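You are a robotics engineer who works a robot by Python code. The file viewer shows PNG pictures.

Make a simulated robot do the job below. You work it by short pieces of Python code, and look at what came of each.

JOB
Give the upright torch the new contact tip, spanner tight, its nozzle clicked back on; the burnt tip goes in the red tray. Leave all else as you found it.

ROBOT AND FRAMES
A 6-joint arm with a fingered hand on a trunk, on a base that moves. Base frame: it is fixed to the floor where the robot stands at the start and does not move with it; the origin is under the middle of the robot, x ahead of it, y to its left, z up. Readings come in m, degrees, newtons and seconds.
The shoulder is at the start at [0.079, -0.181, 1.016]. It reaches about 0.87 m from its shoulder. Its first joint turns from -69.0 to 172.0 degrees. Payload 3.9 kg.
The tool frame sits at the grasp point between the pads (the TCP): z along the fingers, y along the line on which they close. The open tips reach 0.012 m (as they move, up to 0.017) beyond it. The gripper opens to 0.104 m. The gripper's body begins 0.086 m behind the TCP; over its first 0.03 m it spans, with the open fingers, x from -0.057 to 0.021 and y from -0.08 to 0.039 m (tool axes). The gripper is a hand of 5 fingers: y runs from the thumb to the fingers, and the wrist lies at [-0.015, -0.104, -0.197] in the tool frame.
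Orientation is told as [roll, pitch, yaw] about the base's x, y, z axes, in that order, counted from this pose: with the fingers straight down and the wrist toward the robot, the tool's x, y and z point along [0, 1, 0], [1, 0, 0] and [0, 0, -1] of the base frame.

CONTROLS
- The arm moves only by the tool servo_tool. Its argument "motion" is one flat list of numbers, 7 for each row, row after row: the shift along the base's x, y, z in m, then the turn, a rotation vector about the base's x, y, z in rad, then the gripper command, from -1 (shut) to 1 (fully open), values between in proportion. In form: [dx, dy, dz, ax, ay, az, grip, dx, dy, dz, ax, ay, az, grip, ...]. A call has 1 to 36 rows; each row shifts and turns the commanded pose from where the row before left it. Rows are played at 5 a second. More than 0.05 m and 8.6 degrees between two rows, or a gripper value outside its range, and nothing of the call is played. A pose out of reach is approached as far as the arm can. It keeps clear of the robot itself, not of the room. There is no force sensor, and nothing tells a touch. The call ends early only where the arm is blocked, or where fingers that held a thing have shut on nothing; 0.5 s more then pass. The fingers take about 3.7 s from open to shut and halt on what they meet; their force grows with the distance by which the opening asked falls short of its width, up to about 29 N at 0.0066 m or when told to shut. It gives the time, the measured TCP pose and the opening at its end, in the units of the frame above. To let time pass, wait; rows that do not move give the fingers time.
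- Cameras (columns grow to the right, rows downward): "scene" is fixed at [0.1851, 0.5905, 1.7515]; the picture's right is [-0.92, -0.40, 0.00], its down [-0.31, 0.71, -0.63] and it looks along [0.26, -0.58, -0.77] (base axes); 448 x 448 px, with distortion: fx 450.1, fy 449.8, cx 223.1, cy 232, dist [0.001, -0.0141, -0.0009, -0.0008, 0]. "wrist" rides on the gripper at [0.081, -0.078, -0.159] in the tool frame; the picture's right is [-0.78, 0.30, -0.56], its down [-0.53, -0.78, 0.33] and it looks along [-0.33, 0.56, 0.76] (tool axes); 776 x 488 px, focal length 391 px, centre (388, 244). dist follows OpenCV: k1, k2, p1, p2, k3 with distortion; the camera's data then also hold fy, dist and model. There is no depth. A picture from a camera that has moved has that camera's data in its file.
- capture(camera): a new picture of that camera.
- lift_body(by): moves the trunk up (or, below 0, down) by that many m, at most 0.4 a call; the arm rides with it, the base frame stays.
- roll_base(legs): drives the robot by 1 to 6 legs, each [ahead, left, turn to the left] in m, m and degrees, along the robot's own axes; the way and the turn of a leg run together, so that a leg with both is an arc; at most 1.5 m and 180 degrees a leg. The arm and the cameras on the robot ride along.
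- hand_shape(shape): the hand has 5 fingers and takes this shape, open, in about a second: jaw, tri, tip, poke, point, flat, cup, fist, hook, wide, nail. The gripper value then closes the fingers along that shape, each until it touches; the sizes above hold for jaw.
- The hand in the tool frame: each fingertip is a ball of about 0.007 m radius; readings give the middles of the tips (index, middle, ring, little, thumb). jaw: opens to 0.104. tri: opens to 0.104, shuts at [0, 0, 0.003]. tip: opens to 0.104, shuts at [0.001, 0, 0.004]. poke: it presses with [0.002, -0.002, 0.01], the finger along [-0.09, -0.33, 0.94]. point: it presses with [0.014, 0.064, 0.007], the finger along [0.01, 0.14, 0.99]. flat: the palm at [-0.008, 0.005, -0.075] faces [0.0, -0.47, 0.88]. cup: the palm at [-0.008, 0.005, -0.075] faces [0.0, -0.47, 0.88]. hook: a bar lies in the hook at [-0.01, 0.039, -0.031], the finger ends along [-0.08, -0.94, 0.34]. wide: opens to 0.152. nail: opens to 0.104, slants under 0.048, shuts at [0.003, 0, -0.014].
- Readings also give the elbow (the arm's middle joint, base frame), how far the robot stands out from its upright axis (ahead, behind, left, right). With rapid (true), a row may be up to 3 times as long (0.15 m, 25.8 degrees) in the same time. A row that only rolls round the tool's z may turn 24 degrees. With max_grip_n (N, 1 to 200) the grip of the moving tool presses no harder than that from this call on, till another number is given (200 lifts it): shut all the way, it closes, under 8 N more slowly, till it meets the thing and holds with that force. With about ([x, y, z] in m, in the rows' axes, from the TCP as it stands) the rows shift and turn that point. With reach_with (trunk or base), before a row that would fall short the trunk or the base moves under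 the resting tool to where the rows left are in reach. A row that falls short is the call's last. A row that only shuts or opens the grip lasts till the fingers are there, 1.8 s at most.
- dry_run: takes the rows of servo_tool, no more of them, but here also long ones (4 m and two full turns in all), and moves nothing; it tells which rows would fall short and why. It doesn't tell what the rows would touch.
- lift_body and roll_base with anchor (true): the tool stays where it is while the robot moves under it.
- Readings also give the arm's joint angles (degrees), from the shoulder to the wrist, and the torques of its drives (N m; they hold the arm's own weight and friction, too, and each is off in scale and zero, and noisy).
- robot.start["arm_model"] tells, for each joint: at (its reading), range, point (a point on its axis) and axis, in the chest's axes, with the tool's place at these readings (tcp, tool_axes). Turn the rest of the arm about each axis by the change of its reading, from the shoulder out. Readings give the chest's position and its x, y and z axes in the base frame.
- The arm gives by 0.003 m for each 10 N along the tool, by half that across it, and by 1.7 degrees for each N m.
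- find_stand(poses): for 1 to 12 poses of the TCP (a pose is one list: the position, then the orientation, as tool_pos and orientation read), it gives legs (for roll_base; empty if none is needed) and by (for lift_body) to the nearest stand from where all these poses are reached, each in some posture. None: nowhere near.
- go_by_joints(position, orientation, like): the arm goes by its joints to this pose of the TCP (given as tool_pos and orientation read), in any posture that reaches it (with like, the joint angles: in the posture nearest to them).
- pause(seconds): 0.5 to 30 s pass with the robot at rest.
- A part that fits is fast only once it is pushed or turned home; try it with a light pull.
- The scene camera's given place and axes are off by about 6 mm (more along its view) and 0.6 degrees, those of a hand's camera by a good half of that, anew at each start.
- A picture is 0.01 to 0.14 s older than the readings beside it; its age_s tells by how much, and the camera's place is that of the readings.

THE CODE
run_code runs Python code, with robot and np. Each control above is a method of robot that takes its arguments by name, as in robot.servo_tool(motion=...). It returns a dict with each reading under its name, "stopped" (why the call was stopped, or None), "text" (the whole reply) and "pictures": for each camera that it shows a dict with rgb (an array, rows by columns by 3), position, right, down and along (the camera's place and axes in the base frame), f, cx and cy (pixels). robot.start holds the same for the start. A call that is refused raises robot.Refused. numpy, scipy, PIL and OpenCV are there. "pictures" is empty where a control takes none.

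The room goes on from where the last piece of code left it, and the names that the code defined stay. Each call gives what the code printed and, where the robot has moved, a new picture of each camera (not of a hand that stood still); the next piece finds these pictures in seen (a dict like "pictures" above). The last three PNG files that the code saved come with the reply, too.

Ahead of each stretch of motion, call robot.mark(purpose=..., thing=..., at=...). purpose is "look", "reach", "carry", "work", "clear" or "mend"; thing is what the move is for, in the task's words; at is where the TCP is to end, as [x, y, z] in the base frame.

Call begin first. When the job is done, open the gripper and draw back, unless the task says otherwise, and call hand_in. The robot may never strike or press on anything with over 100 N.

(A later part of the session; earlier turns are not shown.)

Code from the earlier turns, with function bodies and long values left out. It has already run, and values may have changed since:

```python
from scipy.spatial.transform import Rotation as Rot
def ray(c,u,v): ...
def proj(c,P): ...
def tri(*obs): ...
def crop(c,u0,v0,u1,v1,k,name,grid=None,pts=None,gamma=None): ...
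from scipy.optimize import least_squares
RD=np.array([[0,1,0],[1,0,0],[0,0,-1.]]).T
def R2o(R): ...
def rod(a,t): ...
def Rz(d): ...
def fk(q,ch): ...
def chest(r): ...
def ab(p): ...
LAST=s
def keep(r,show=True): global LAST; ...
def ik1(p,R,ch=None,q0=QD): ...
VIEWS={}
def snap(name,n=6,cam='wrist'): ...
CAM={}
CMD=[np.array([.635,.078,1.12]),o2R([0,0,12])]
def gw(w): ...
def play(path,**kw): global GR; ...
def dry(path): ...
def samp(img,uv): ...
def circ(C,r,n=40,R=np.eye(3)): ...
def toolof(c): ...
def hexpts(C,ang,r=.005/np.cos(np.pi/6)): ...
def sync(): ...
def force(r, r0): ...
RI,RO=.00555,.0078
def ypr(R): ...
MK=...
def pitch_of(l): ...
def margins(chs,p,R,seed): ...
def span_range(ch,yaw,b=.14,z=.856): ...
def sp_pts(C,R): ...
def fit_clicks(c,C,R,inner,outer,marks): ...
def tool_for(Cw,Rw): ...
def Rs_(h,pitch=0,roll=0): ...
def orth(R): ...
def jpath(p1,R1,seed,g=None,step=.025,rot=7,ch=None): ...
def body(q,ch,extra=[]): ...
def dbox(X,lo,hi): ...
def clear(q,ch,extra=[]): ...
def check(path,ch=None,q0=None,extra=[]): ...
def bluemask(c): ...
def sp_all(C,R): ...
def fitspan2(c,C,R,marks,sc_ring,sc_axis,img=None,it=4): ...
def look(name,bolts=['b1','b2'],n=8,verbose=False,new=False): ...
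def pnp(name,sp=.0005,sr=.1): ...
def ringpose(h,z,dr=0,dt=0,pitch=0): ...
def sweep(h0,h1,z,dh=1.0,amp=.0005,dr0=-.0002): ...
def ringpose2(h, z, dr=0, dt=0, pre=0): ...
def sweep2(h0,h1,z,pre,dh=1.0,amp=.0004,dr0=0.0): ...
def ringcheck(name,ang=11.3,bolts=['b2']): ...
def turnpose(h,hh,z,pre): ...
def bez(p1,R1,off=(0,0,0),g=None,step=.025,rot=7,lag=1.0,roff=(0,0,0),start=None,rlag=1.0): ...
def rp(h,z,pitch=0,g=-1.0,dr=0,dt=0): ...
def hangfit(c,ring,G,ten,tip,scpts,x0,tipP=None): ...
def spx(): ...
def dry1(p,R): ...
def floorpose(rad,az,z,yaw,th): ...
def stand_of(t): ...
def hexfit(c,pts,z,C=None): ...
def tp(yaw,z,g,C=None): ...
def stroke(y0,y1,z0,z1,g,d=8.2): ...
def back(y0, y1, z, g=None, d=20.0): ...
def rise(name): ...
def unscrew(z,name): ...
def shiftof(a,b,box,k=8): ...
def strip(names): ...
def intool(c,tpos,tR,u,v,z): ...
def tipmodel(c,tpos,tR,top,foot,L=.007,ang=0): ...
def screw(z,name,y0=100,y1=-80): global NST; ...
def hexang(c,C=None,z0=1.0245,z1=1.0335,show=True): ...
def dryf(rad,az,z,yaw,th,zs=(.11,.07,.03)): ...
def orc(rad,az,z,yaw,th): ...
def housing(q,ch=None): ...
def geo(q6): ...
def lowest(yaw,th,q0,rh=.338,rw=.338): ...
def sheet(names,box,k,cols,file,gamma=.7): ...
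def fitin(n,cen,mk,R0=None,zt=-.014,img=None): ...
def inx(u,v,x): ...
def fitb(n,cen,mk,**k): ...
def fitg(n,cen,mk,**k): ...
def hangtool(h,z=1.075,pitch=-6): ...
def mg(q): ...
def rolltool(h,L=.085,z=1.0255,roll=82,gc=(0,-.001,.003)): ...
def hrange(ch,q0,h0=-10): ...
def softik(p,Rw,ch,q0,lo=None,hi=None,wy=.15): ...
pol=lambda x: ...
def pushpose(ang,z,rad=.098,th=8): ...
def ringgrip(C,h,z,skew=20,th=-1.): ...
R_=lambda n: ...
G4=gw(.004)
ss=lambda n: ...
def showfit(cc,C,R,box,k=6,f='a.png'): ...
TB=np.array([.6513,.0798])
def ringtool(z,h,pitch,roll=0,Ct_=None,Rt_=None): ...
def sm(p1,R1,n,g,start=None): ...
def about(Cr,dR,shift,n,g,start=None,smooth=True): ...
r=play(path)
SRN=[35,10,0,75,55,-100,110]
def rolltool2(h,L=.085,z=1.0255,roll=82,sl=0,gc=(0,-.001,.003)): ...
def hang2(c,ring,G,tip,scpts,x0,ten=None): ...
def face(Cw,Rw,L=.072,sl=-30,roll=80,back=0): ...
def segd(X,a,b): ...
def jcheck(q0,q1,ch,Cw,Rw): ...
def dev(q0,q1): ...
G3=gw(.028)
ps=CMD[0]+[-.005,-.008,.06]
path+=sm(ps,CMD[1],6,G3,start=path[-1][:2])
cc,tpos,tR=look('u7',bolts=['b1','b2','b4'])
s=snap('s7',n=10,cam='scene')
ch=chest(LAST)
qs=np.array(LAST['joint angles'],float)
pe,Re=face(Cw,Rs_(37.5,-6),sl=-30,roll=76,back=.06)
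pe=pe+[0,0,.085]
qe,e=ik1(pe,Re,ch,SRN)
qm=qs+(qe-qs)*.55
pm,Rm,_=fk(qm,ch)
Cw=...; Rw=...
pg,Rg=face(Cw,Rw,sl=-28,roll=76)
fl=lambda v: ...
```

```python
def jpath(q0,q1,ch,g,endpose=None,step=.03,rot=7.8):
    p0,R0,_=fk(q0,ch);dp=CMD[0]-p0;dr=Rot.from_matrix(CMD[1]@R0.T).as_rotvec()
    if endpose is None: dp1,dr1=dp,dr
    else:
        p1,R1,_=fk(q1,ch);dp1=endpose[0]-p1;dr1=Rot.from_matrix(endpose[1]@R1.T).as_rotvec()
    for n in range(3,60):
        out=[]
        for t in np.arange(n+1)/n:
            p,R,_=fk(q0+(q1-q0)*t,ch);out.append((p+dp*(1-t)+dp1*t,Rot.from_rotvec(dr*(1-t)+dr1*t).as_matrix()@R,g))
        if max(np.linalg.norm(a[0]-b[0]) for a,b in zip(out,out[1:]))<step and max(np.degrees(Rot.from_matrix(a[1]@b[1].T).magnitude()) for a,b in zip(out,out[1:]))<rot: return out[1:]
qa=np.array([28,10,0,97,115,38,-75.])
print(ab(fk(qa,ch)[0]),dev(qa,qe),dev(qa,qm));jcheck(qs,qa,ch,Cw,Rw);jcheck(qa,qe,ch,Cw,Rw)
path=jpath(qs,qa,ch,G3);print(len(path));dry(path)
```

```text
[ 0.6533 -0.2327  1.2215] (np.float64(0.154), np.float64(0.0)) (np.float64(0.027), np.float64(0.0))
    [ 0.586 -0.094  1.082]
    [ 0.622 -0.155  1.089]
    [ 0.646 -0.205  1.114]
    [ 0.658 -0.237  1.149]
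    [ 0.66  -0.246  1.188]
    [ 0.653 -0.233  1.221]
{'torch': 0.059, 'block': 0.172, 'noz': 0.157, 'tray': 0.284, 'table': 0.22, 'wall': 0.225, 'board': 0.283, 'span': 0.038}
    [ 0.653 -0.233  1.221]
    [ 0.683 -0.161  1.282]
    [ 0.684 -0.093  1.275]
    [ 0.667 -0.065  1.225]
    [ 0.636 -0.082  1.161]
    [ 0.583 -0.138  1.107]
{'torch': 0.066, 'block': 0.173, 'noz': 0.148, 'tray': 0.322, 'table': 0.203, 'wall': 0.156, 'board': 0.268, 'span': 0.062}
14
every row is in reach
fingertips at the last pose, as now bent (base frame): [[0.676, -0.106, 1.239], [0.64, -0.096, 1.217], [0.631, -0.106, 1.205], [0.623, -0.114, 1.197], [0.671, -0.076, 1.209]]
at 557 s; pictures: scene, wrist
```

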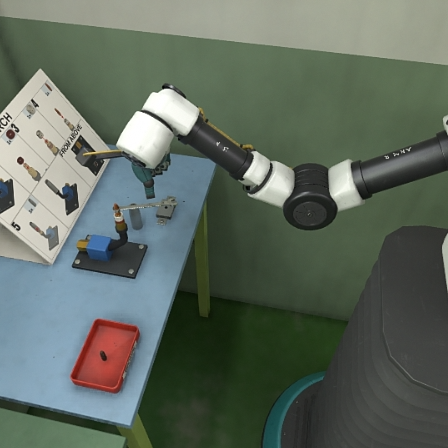

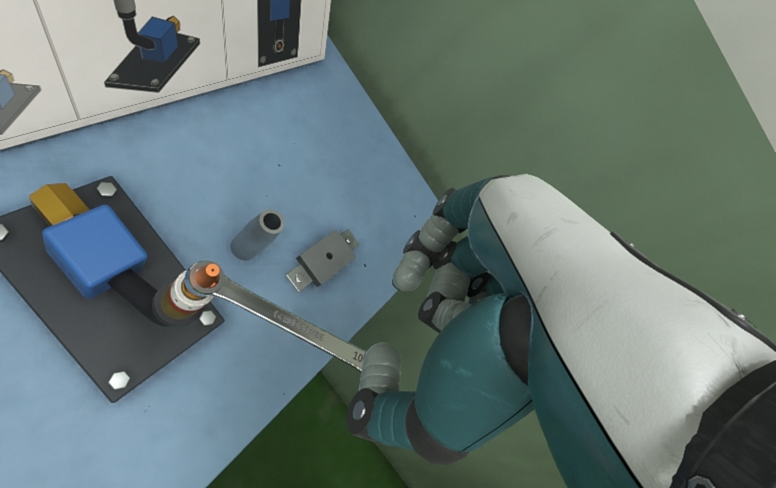

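```python
r=play(path)
try:
    r=keep(robot.go_by_joints(position=fl(pe),orientation=fl(R2o(Re)),like=fl(qe)));sync()
    print(CMD[0]-pe,r['trunk travel left (down, up)'])
except robot.Refused as e: print('refused',e)
```

```text
stopped: None | t 560.5 pos [0.6873, -0.0931, 1.2211] ori [79.4, -44.3, -81.7] w 0.0284 q [28.3, 9.5, 0.0, 96.9, 115.3, 38.3, -75.7]
   off cmd mm [-1.2 -0.7 -0.7] deg [0.07 0.41 0.04]
stopped: None | t 565.1 pos [0.5996, -0.0147, 1.1084] ori [26.0, 77.7, -57.5] w 0.0284 q [53.0, 19.9, 0.0, 63.5, 58.6, -109.4, 101.7]
[ 0.0008 -0.0002  0.0007] [-0.44, 0.017]
at 565 s; pictures: scene, wrist
```

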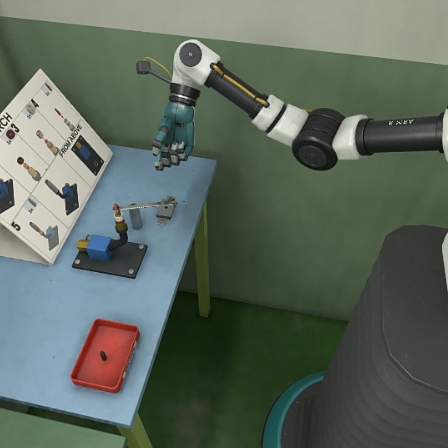

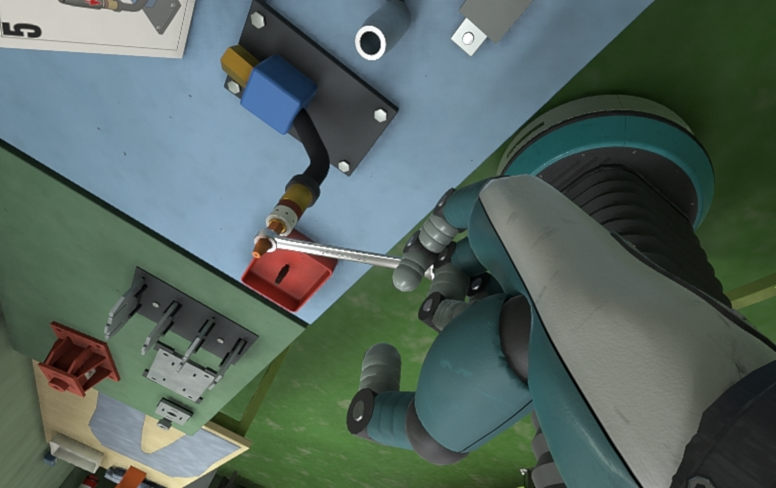

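```python
cc,tpos,tR=look('u8',bolts=['b1','b2','b3','b4'])
ch=chest(LAST)
SL=-24;LP=.08
pg,Rg=face(Cw,Rw,L=LP,sl=SL,roll=76);pp,_=face(Cw,Rw,L=LP,sl=SL,roll=76,back=.022)
print(ik1(pg,Rg,ch,SRN),ik1(pp,Rg,ch,SRN),ik1(*face(Cw,Rs_(37.5,0),L=LP,sl=SL,roll=76),ch,SRN))
print(proj(cc,Cw),proj(cc,Cw+Rw@[-.09,0,-.004]))
u=Rw@Rz(SL)[:,1]
path=bez(pp,Rg,off=-.008*u+[0,0,-.012],g=G3,step=.012);check(path);dry(path)
for p,R,g in path: print((Rw.T@(p+R@[.003,.021,-.014]-Cw)*1e3).round(0))
```

```text
u8 b1 no
u8 b3 no
u8 13 res 0.54 tool-cmd [-0.1  0.8 -0.3]
(array([  53.7,   12.5,    0. ,   48.5,   50.5, -103. ,   86.2]), np.float64(0.0001)) (array([  56.5,   14.3,    0. ,   42.5,   50.5, -102.3,   82.4]), np.float64(0.0)) (array([  55.3,   11.4,    0. ,   48.6,   47.2, -106.8,   91.9]), np.float64(0.0001))
[264.3635 243.199 ] [391.6438 262.3011]
rows 11 ik 0.0 margin [114.  37.  40. 106.   7.  73.] {'torch': 0.064, 'block': 0.12, 'noz': 0.085, 'tray': 0.259, 'table': 0.121, 'wall': 0.156, 'board': 0.265}
every row is in reach
fingertips at the last pose, as now bent (base frame): [[0.598, 0.0, 1.006], [0.592, -0.03, 1.035], [0.578, -0.041, 1.039], [0.568, -0.051, 1.04], [0.592, 0.007, 1.048]]
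[-100.  -58.   48.]
[-101.  -57.   38.]
[-101.  -56.   27.]
[-101.  -54.   18.]
[-101.  -52.   10.]
[-100.  -49.    2.]
[-99. -46.  -5.]
[-98. -43. -11.]
[-97. -39. -17.]
[-95. -34. -21.]
[-93. -29. -25.]
at 565 s; pictures: scene, wrist
```

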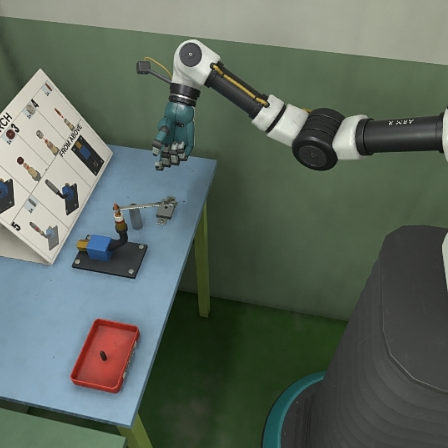

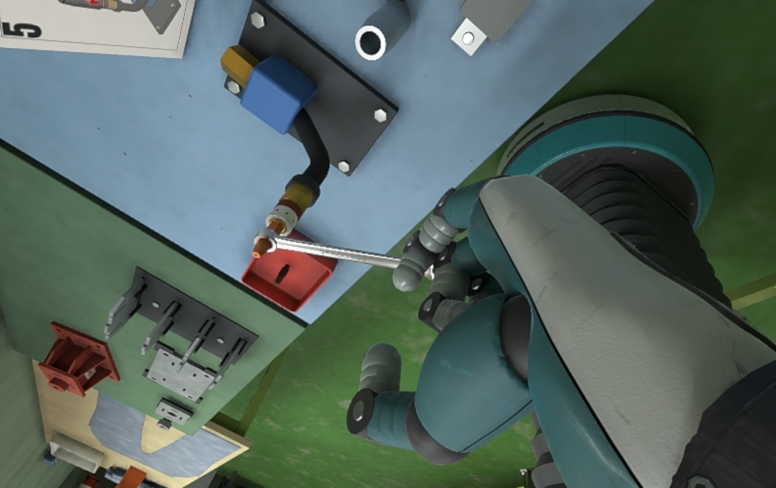

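```python
G2=gw(.018)
play([(p,R,G2) for p,R,g in path])
cc,tpos,tR=look('u9',bolts=['b1','b2','b3','b4'])
pts=np.vstack([proj(cc,np.array([Cw+Rw@[-l,y,-.0027] for l in np.arange(.01,.135,.005) for y in (-.00475,.00475)])),proj(cc,np.array([[*TB,1.0535]])),proj(cc,circ(Cw,RO,36,Rw))])
crop(cc,180,220,500,400,4,'a.png',grid=10,pts=pts)
s=snap('s9',n=10,cam='scene');crop(s,100,160,200,240,10,'b.png',grid=10)
print(LAST['fingertips'])
```

```text
stopped: None | t 568.0 pos [0.5895, 0.0166, 1.0233] ori [24.1, 77.5, -51.1] w 0.0182 q [55.7, 14.2, 0.0, 44.0, 50.7, -103.0, 83.3]
   off cmd mm [-1.2  0.3 -1. ] deg [0.01 0.41 0.15]
u9 b1 no
u9 b3 no
u9 b4 no
u9 10 res 0.66 tool-cmd [-0.7  0.9 -0.9]
[[0.0028, 0.0163, -0.0139], [-0.0088, -0.0038, -0.047], [-0.0242, -0.0072, -0.0554], [-0.036, -0.0083, -0.0625], [0.0031, -0.0174, -0.0151]]
at 568 s; pictures: scene, wrist, a.png, b.png
```

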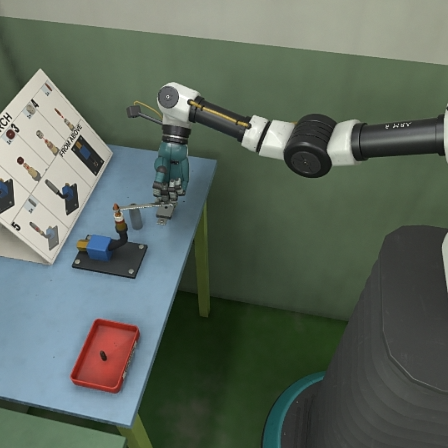

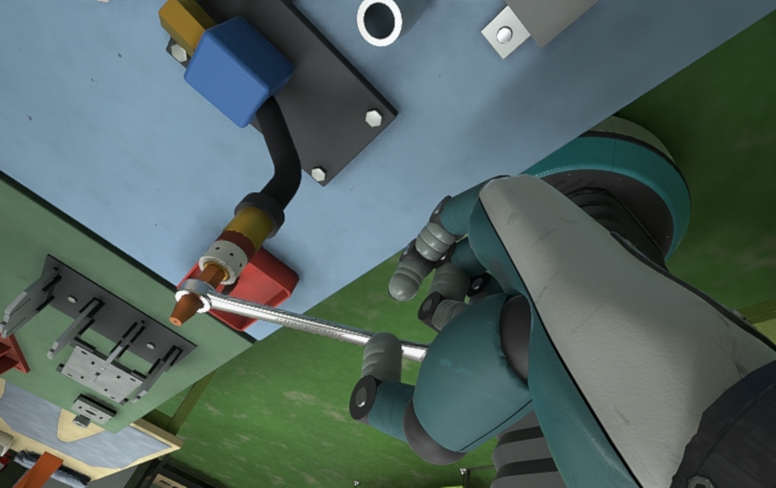

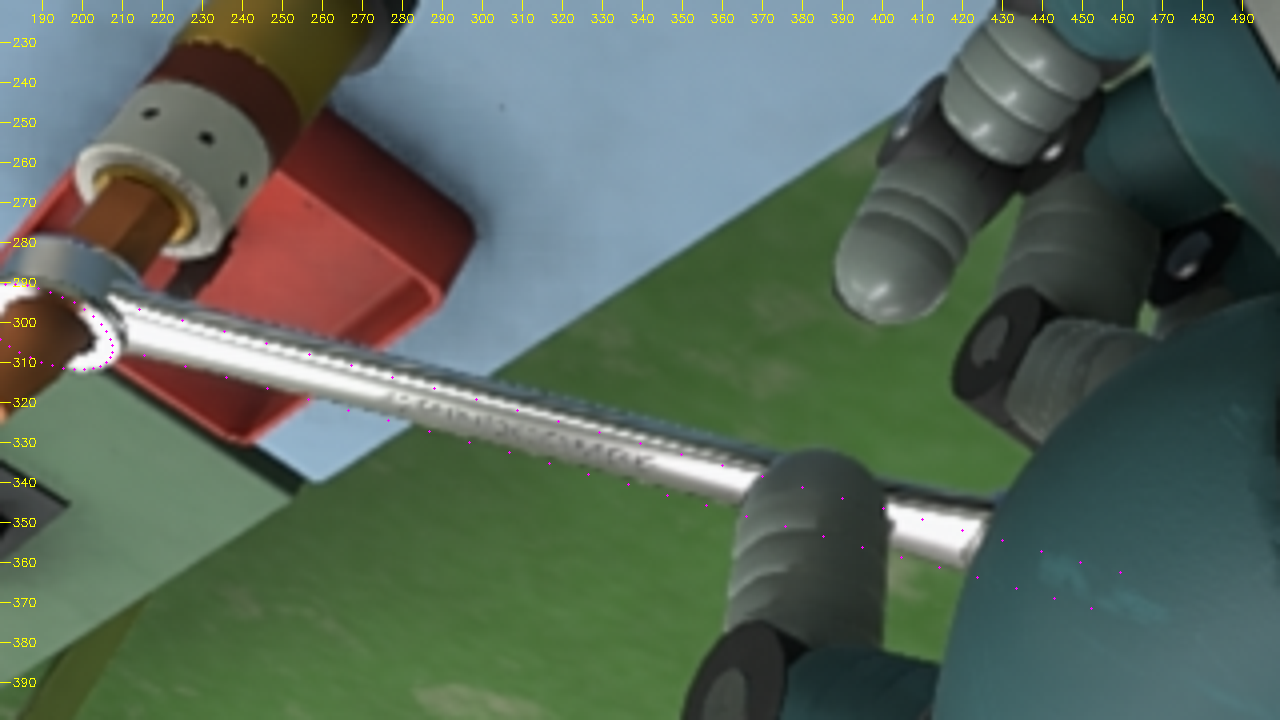

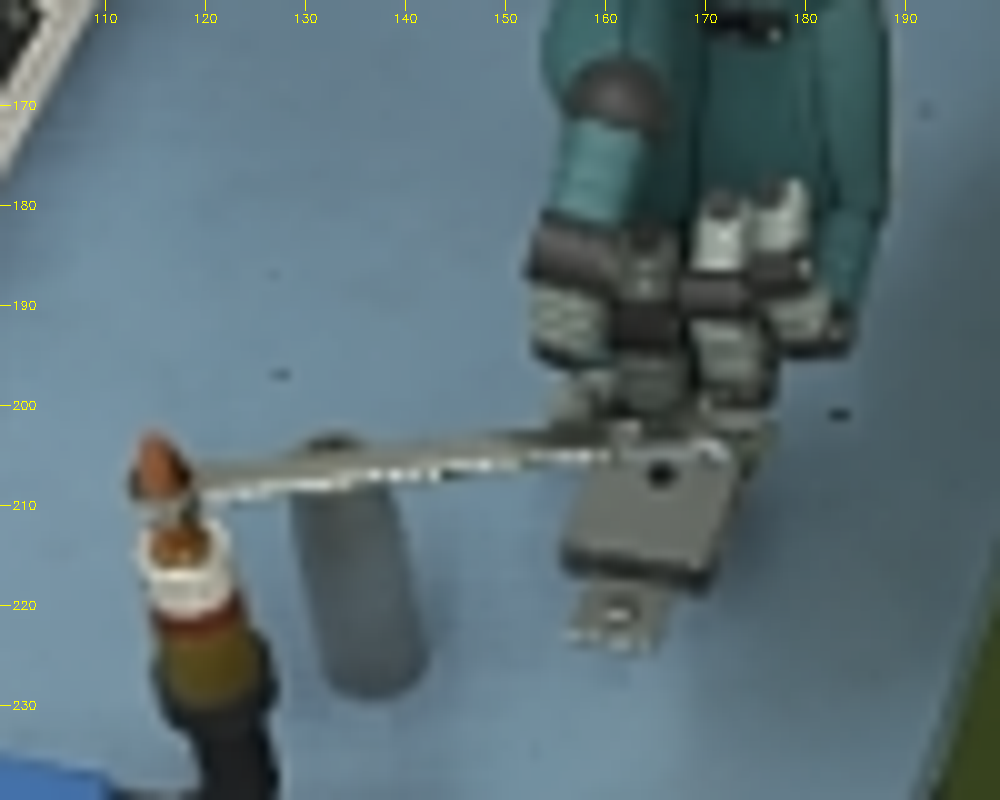

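```python
crop(cc,160,245,360,350,6,'a.png',grid=10,gamma=.8)
print(hexang(cc,z0=1.0235,z1=1.031))
X,e=tri((cc,426,306),(CAM['S'],160.6,191.6));print((tR.T@(X-tpos)*1e3).round(1),e)
cS=CAM['S']
def ony(c,u,v,y):
    o,d=ray(c,u,v);o=tR.T@(o-tpos);d=tR.T@d;return ((o+d*(y-o[1])/d[1])*1e3).round(1)
for nm,uv in dict(mid=(163.6,191.6),ring=(170.7,188.5),little=(177,185.8),midP=(164,201),ringP=(172.7,198.3),litP=(180.5,193.3)).items(): print(nm,[ony(cS,*uv,y).tolist() for y in ((0,.005) if nm[-1]!='P' else (.02,.028))])
print(proj(cS,tpos+np.array(LAST['fingertips'])@tR.T))
```

```text
(57.0, np.float64(45.0), np.float64(7.4))
[ -2.2   3.3 -30.9] [0.0003, 0.0003]
mid [[-9.7, 0.0, -30.4], [-8.7, 5.0, -33.4]]
ring [[-23.5, 0.0, -41.6], [-22.6, 5.0, -44.7]]
little [[-35.9, 0.0, -51.4], [-35.1, 5.0, -54.7]]
midP [[-12.2, 20.0, -18.2], [-10.7, 28.0, -22.9]]
ringP [[-30.0, 20.0, -29.1], [-28.7, 28.0, -33.9]]
litP [[-44.7, 20.0, -45.7], [-43.5, 28.0, -50.7]]
[[156.9606 200.6426]
 [164.7203 184.5   ]
 [172.1733 181.7295]
 [177.9527 179.7468]
 [155.9347 192.0931]]
at 568 s; pictures: a.png
```

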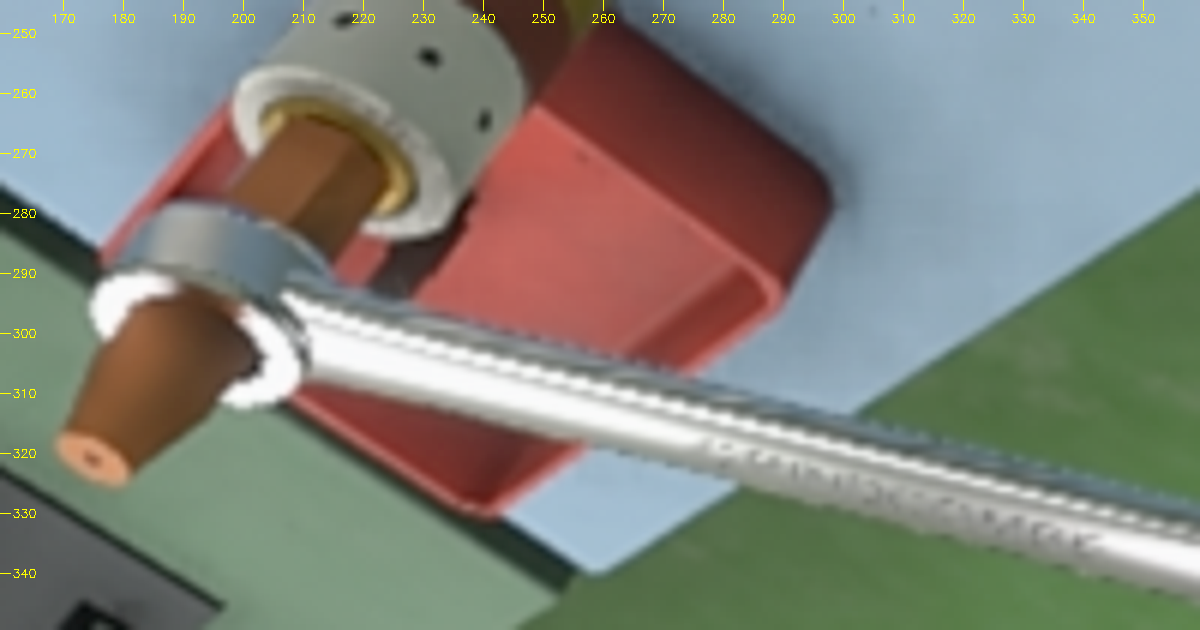

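```python
T0=np.array([*TB,1.0535])
print(proj(cc,T0),cc['position'])
c9=dict(cc);d=np.array([174.9,320.9])-proj(cc,T0);c9['cx']+=d[0];c9['cy']+=d[1];print(d)
def hexprof(c,z0=1.0245,z1=1.030,f='c.png'):
    vd=np.arctan2(*(c['position'][:2]-TB)[::-1]);t=np.array([-np.sin(vd),np.cos(vd)]);e=np.array([np.cos(vd),np.sin(vd)])
    S=np.arange(-8,8.01,.25)*1e-3;out=[]
    for s_ in S:
        uv=proj(c,np.array([[*(TB+t*s_+e*.003),z] for z in np.linspace(z0,z1,15)]));out.append([samp(c['flt'][...,k],uv).mean() for k in range(3)])
    out=np.array(out);g=np.linalg.norm(np.gradient(out,axis=0),axis=1)
    print('view dir',round(np.degrees(vd),1),[(round(S[i]*1e3+.125*(g[i-1]-g[i+1])/(g[i-1]-2*g[i]+g[i+1]),2),round(g[i],1)) for i in range(1,len(S)-1) if g[i]>g[i-1] and g[i]>=g[i+1] and g[i]>3])
hexprof(c9)
c7=dict(CAM['u7']);d=np.array([211.7,269.2])-proj(c7,T0);c7['cx']+=d[0];c7['cy']+=d[1]
def f(x):
    R=Rs_(x[1],x[2]);C=np.array([*TB,x[0]-.0036])+R[:,2]*.0036
    return np.r_[proj(c7,C)-(205.8,276.5),proj(c7,C+R@MK['G'])-(276.5,314.5),proj(c7,C+R@MK['E'])-(321,337),proj(c7,C+R@MK['ten'])-(357.3,356.2),proj(c9,C)-(192,301),proj(c9,C+R@MK['G'])-(280,319),proj(c9,C+R@MK['E'])-(339.5,335)]
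o=least_squares(f,[1.041,39,-6],x_scale=[.001,1,1]);print(o.x,o.fun.round(1))
Rw=Rs_(o.x[1],o.x[2]);Cw=np.array([*TB,o.x[0]-.0036])+Rw[:,2]*.0036
pts=np.vstack([proj(c9,circ(Cw,RO,36,Rw)),proj(c9,circ(np.array([*TB,1.021]),.011,48,np.eye(3))),proj(c9,hexpts([*TB,1.022],38,.0057)),proj(c9,hexpts([*TB,1.028],38,.0057))])
crop(c9,160,240,260,330,10,'a.png',grid=10,pts=pts)
```

```text
[173.4723 321.7929] [ 0.6959 -0.0985  1.1332]
[ 1.4277 -0.8929]
view dir -76.0 [(np.float64(-6.74), np.float64(5.3)), (np.float64(-6.01), np.float64(5.1)), (np.float64(-5.01), np.float64(37.7)), (np.float64(-0.42), np.float64(12.9)), (np.float64(4.81), np.float64(30.7)), (np.float64(5.8), np.float64(3.6)), (np.float64(7.26), np.float64(9.6))]
[ 1.0417 39.0417 -5.8606] [ 0.2 -0.7 -0.3 -0.7  0.2  0.1  0.2  0.4 -0.1  0.1  0.2  0.1  2.6  0.5]
at 568 s; pictures: a.png
```

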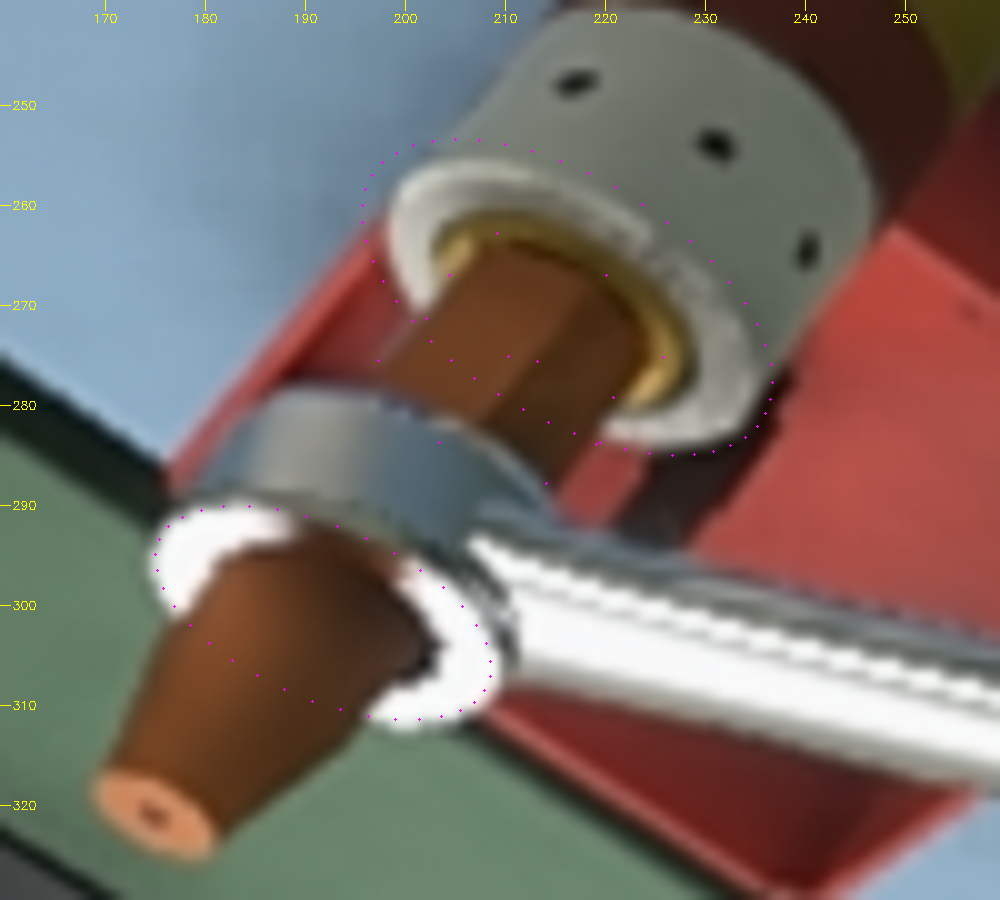

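```python
SL=-20;LP=.075
Rw2=Rs_(39.3,-3.5);Cw2=np.array([*TB,1.0381])+Rw2[:,2]*.0036
pg,Rg=face(Cw2,Rw2,L=LP,sl=SL,roll=76)
print(ik1(pg,Rg,ch,SRN),ik1(*face(Cw2,Rs_(39.5,4),L=LP,sl=SL,roll=76),ch,SRN))
# local offset: where the camera sees the tip against where it should be
o_,d_=ray(cc,174.9,320.9);dl=(o_+d_*((T0-o_)@d_))-T0;print(dl,tpos-CMD[0])
dc=CMD[0]-tpos+dl
path=sm(pg+dc,Rg,6,G2);check(path)
play(path)
cc,tpos,tR=look('u10',bolts=['b1','b2'])
pts=np.vstack([proj(cc,np.array([Cw+Rw@[-l,y,-.0027] for l in np.arange(.01,.135,.005) for y in (-.00475,.00475)])),proj(cc,np.array([[*TB,1.0535]])),proj(cc,circ(Cw,RO,36,Rw))])
crop(cc,170,220,490,400,4,'a.png',grid=10,pts=pts)
s=snap('s10',n=10,cam='scene');crop(s,100,160,200,240,10,'b.png',grid=10)
print(LAST['fingertips'])
```

```text
(array([  62.9,   10.9,    0. ,   32.1,   45.3, -102.3,   78.6]), np.float64(0.0001)) (array([  73.2,    9.2,    0. ,   14.6,   37.9, -101.4,   77.4]), np.float64(0.0464))
[-0.0002 -0.0003 -0.0006] [-0.0007  0.0009 -0.0009]
rows 6 ik 0.0002 margin [107.  34.  30. 114.  12.  90.] {'torch': 0.05, 'block': 0.112, 'noz': 0.085, 'tray': 0.244, 'table': 0.121, 'wall': 0.186, 'board': 0.254}
stopped: None | t 569.9 pos [0.5867, 0.0396, 1.0282] ori [13.8, 77.1, -57.0] w 0.0182 q [61.7, 10.9, 0.0, 34.6, 45.7, -103.4, 79.6]
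   off cmd mm [-1.7  0.9 -1.4] deg [0.17 0.31 0.28]
u10 b1 no
u10 9 res 0.52 tool-cmd [ 0.1  0.9 -0.2]
[[0.0028, 0.0163, -0.0139], [-0.0088, -0.0038, -0.047], [-0.0242, -0.0072, -0.0554], [-0.036, -0.0083, -0.0625], [0.0031, -0.0174, -0.0151]]
at 570 s; pictures: scene, wrist, a.png, b.png
```

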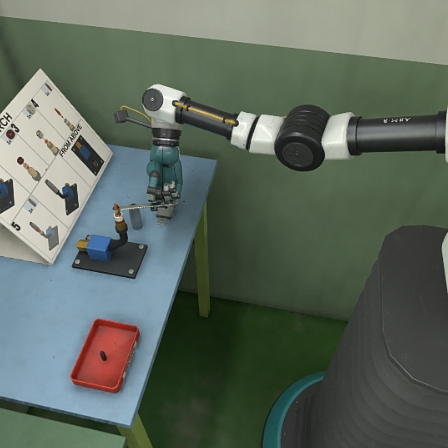

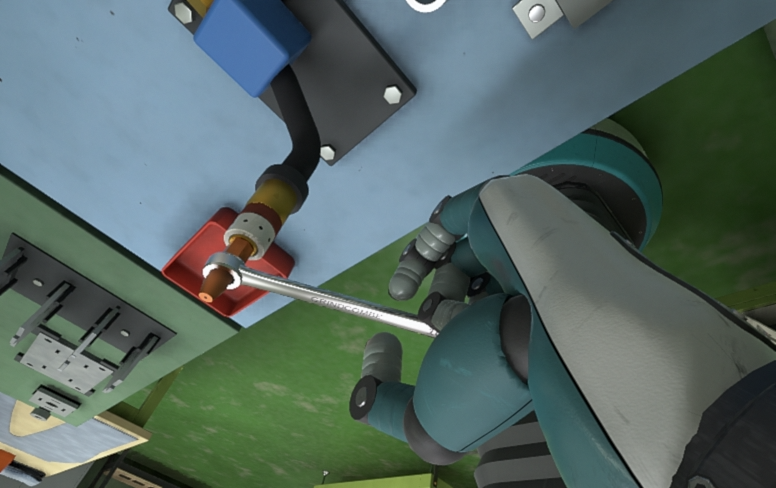

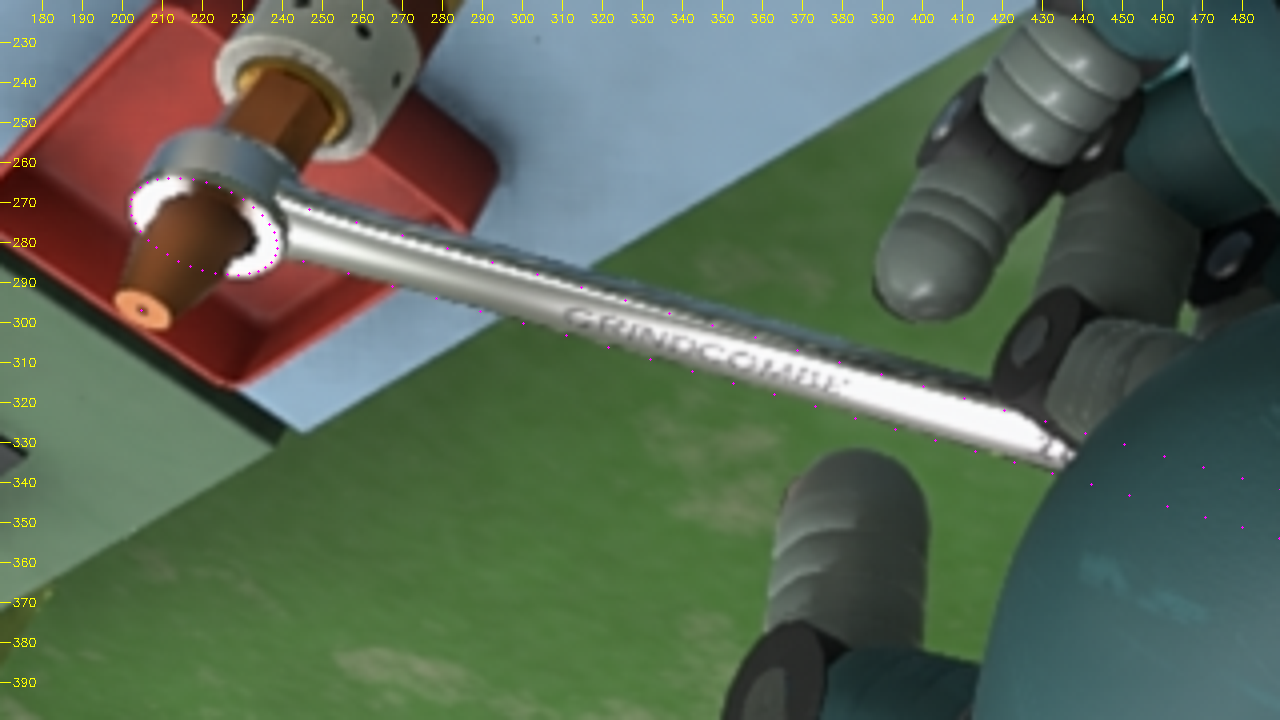

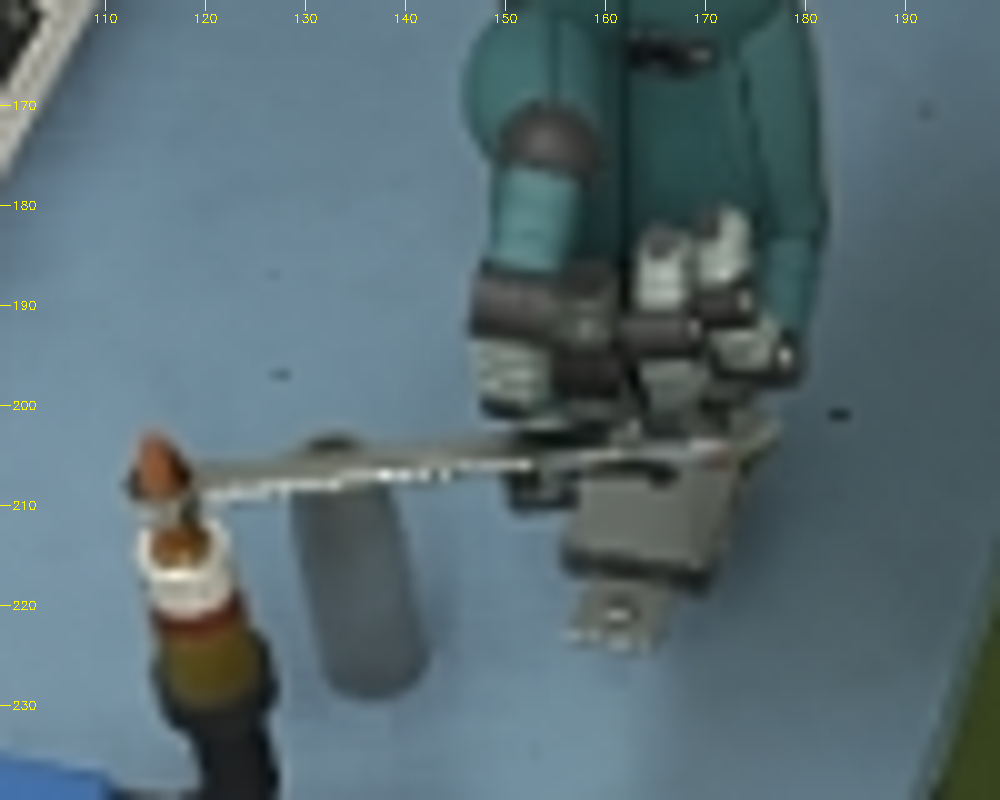

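```python
def atpinch(C,Rr,p,R):
    Ct_=R.T@(C-p);Rt_=R.T@Rr;s_=(Ct_[0]-.003)/Rt_[0,0];return ((Ct_+Rt_@[-s_,0,-.0042])*1e3).round(1),round(s_,4)
print(atpinch(Cw,Rw,tpos,tR))
rfree=LAST
r=play([(CMD[0].copy(),CMD[1].copy(),-1.)],max_grip_n=200);print(force(r,rfree),LAST['fingertips'])
def view(n,box=(170,220,490,400),k=4):
    global cc,tpos,tR
    cc,tpos,tR=look(n,bolts=['b2','b4'])
    crop(cc,*box,k,'a.png',grid=10)
    s=snap('s_'+n,n=10,cam='scene');crop(s,100,170,200,250,8,'b.png',grid=10)
view('u11')
```

```text
(array([ 3.2,  1.3, -7.7]), np.float64(0.0742))
stopped: None | t 571.6 pos [0.5865, 0.0391, 1.0283] ori [13.9, 77.1, -57.1] w 0.0001 q [61.8, 11.0, 0.0, 34.5, 45.7, -103.4, 79.6]
   off cmd mm [-1.9  0.4 -1.3] deg [0.18 0.29 0.09]
[-0.7 -0.3  0.2] [[0.0044, 0.0038, -0.0142], [-0.0085, -0.0036, -0.0542], [-0.0242, -0.0061, -0.062], [-0.0351, -0.0084, -0.0686], [0.0031, -0.0102, -0.0154]]
u11 b4 no
u11 9 res 0.89 tool-cmd [-0.6  0.9 -0.6]
at 572 s; pictures: scene, wrist, a.png, b.png
```

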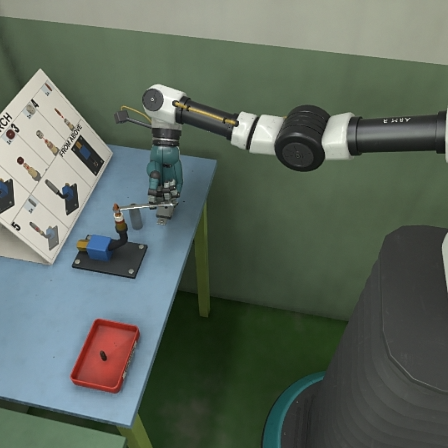

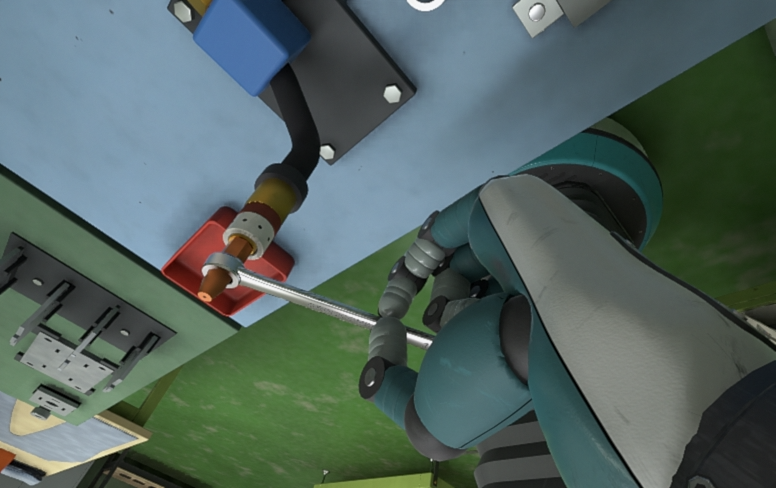

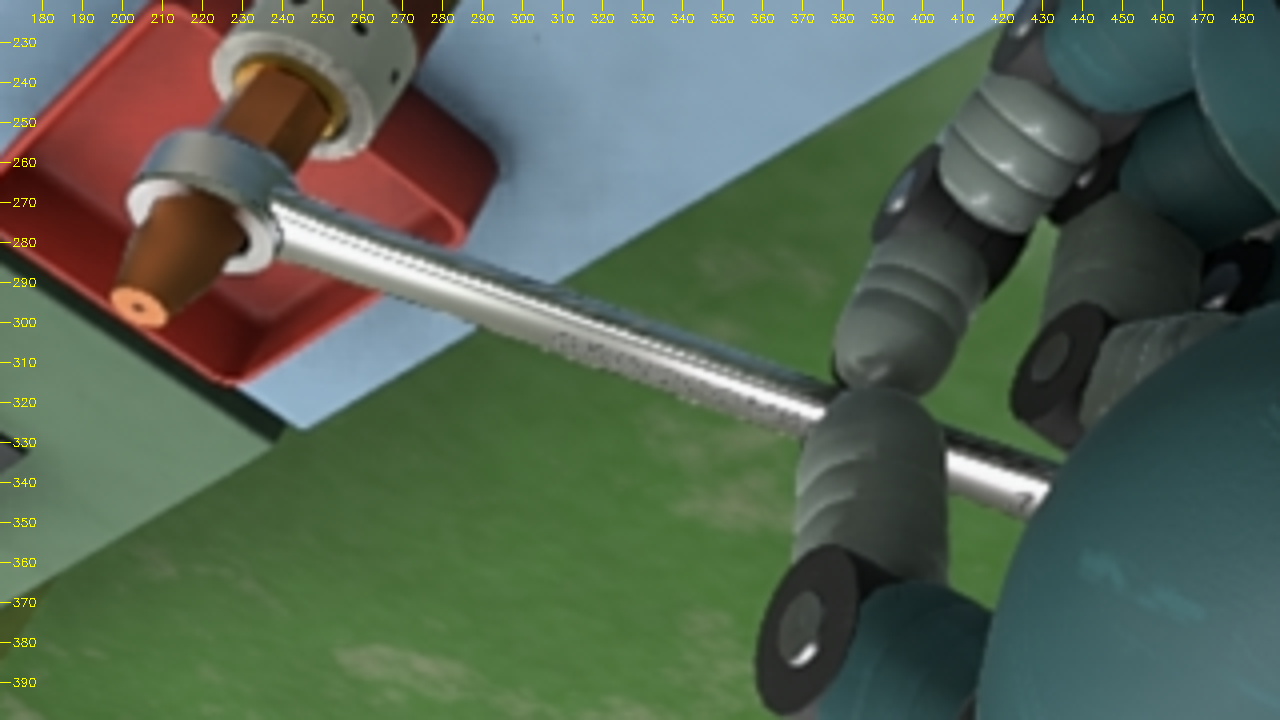

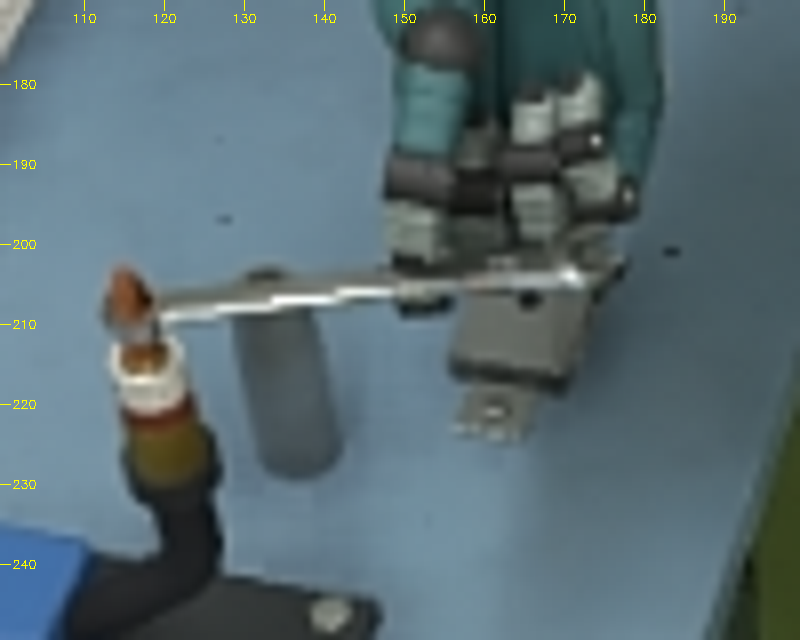

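```python
def sline(name,us=(124,128,138,142,146)):
    im=VIEWS[name]['flt'];g=im[...,0]-im[...,2];out=[]
    for u in us:
        col=g[196:216,u];w=np.clip(col-np.median(col),0,None);w=np.clip(w/np.sort(w)[-2],0,1);w[w<.15]=0
        out.append((u,round(float((w*np.arange(196,216)).sum()/w.sum()),2)))
    return out
print(sline('s7'),sline('s10'),sline('s_u11'),sep='\n')
def shankline(c,p0,p1,n=8,w=16):
    # silhouette mid-line of the shank in the wrist picture, by hand-checked edges
    pass
crop(cc,195,245,395,345,6,'a.png',grid=10,gamma=.9)
Cx,Rx=hang2(CAM['u10'],(220.3,276),(314,298.5),(204.6,296.2),[(u,v) for u,v in sline('s10') if u!=128],[1.042,39,-6]);print(atpinch(Cx,Rx,*toolof(CAM['u10'])))
Cx,Rx=hang2(cc,(219.5,275.3),(310,303.5),(203.7,295.7),[(u,v) for u,v in sline('s_u11') if u!=128],[1.042,39,-2]);print(atpinch(Cx,Rx,tpos,tR))
```

```text
[(124, 207.45), (128, 207.03), (138, 207.41), (142, 205.6), (146, 202.77)]
[(124, 207.43), (128, 207.04), (138, 207.1), (142, 205.64), (146, 205.01)]
[(124, 207.46), (128, 207.06), (138, 206.93), (142, 205.58), (146, 204.83)]
[ 1.0418 37.3726 -5.735  -0.1703 -0.6907] [-0.15 -0.07  0.21  0.06 -0.06  0.01 -0.27  0.84 -0.2  -0.41  0.01]
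(array([ 3.2,  0.4, -5.6]), np.float64(0.0735))
[ 1.0417 34.7416 -2.6381  0.2341 -0.7854] [-0.74 -0.4   1.19  0.45 -0.45 -0.05 -0.26  0.72 -0.2  -0.52 -0.02]
(array([ 3. , -4.3, -3.6]), np.float64(0.0733))
at 572 s; pictures: a.png
```

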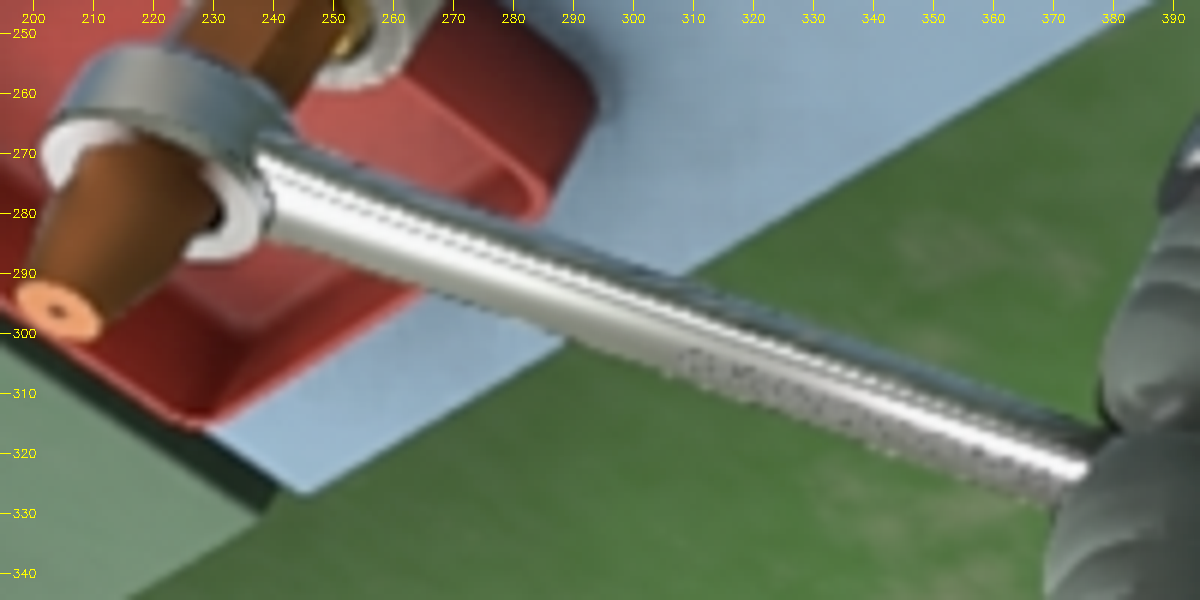

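```python
ch=chest(LAST);q=LAST['joint angles']
PN=np.array([.003,-.003,-.005])
def pinch(p,R): return p+R@PN
def sp_of(p,R,zr=1.0376):
    X=pinch(p,R);d=np.array([*TB,zr])-X;return round(np.degrees(np.arctan2(d[1],d[0])),1),round(np.degrees(np.arctan2(-d[2],np.hypot(*d[:2]))),1),round(np.hypot(*d[:2]),4),round(X[2],4)
print(sp_of(tpos,tR))
def handat(h,L,z,hy,pitch,roll=76):
    # pinch at heading h, radius L, height z; hand heading hy; hand pitched about the axis across the spanner
    R=Rs_(h,pitch)@Rz(hy-h-90)@rod([0,1,0],np.radians(roll))@RD
    return np.array([*TB,z])-L*Rz(h)[:,0]-R@PN,R
for hy in [19.3,16,13]:
    for pi in [0,3,6]:
        for ro in [76,80]:
            print(hy,pi,ro,*ik1(*handat(40.3,.0742,1.036,hy,pi,ro),ch,q))
```

```text
(np.float64(36.0), np.float64(-3.5), np.float64(0.0735), np.float64(1.0331))
19.3 0 76 [  69.3   10.5    0.    20.5   41.3 -100.9   76.3] 0.0284
19.3 0 80 [  69.2   11.4    0.    19.4   44.7 -101.5   75.1] 0.1929
19.3 3 76 [  69.4    9.9    0.    21.1   39.3 -103.1   78.2] 0.1007
19.3 3 80 [  65.5   11.     0.    27.6   44.2 -106.6   80. ] 0.1181
19.3 6 76 [  66.3    9.4    0.    28.1   38.4 -108.    82.1] 0.1049
19.3 6 80 [  62.6   10.6    0.    34.5   43.8 -111.2   84.4] 0.1047
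16 0 76 [  62.6   11.1    0.    33.9   44.3 -103.6   83.9] 0.0
16 0 80 [ 69.   11.8   0.   19.4  46.1 -99.2  77.8] 0.0006
16 3 76 [  67.9   10.3    0.    23.9   40.8 -101.9   82.1] 0.0002
16 3 80 [ 78.1  10.9   0.    3.   41.3 -94.1  73.4] 0.0204
16 6 76 [  66.7    9.7    0.    27.2   39.2 -105.2   85. ] 0.0854
16 6 80 [  69.6   10.6    0.    19.6   42.1 -102.9   81.9] 0.0853
13 0 76 [  58.    11.5    0.    42.9   46.2 -104.8   89.7] 0.0
13 0 80 [  59.4   12.5    0.    38.4   50.  -103.4   87.6] 0.0001
13 3 76 [  60.8   10.8    0.    38.2   43.5 -105.3   89.7] 0.0001
13 3 80 [  62.5   11.8    0.    33.    47.1 -103.7   87.5] 0.0
13 6 76 [  64.5   10.     0.    31.5   40.6 -104.9   89. ] 0.0
13 6 80 [  68.4   10.9    0.    21.9   43.4 -101.6   85.2] 0.0001
at 572 s; pictures: none, as the robot has not moved
```

```python
G9=gw(.009)
Rw2=Rs_(36.3,-5.5);Cw2=np.array([*TB,1.0381])+Rw2[:,2]*.0036
GN=np.array([.003,-.002,-.0105])
_,Rg=handat(36.3,.074,1.03,10.3,-2,77)
pg=Cw2+Rw2@[-.074,0,-.0042]-Rg@GN
print(ik1(pg,Rg,ch,q))
dc=np.array([.0003,-.0009,.0004])
robot.mark(purpose='reach',thing='spanner handle',at=fl(pg))
path=[(CMD[0].copy(),CMD[1].copy(),G9)]+sm(pg+dc,Rg,6,G9);check(path)
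play(path);view('u12')
Rw2=Rs_(36.3,-5.9)
pts=np.vstack([proj(cc,np.array([Cw2+Rw2@[-l,y,-.0027] for l in np.arange(.01,.135,.005) for y in (-.00475,.00475)])),proj(cc,np.array([[*TB,1.0535]])),proj(cc,circ(Cw2,RO,36,Rw2))])
crop(cc,170,220,490,400,4,'a.png',grid=10,pts=pts);print(atpinch(Cw2,Rw2,tpos,tR),sline('s_u12'),LAST['fingertips'])
```

```text
(array([  52.3,   11.6,    0. ,   52.1,   49.6, -103.3,   94.3]), np.float64(0.0))
rows 7 ik 0.0002 margin [107.  34.  30. 114.  11.  78.] {'torch': 0.048, 'block': 0.112, 'noz': 0.091, 'tray': 0.237, 'table': 0.124, 'wall': 0.21, 'board': 0.254}
stopped: None | t 574.1 pos [0.586, 0.0443, 1.0272] ori [7.1, 77.9, -72.5] w 0.0098 q [51.7, 11.5, 0.0, 53.3, 49.7, -104.2, 94.9]
   off cmd mm [-1.7 -0.2  0.6] deg [0.05 0.33 0.27]
u12 b4 no
u12 11 res 0.44 tool-cmd [-1.   0.9 -0. ]
(array([  3.3,  -1. , -10.6]), np.float64(0.0744)) [(124, 208.21), (128, 207.74), (138, 208.34), (142, 207.25), (146, 206.57)] [[0.0039, 0.012, -0.0127], [-0.0092, -0.0038, -0.0489], [-0.0249, -0.0071, -0.0559], [-0.0368, -0.008, -0.0623], [0.0033, -0.0118, -0.015]]
at 574 s; pictures: scene, wrist, b.png, a.png
```

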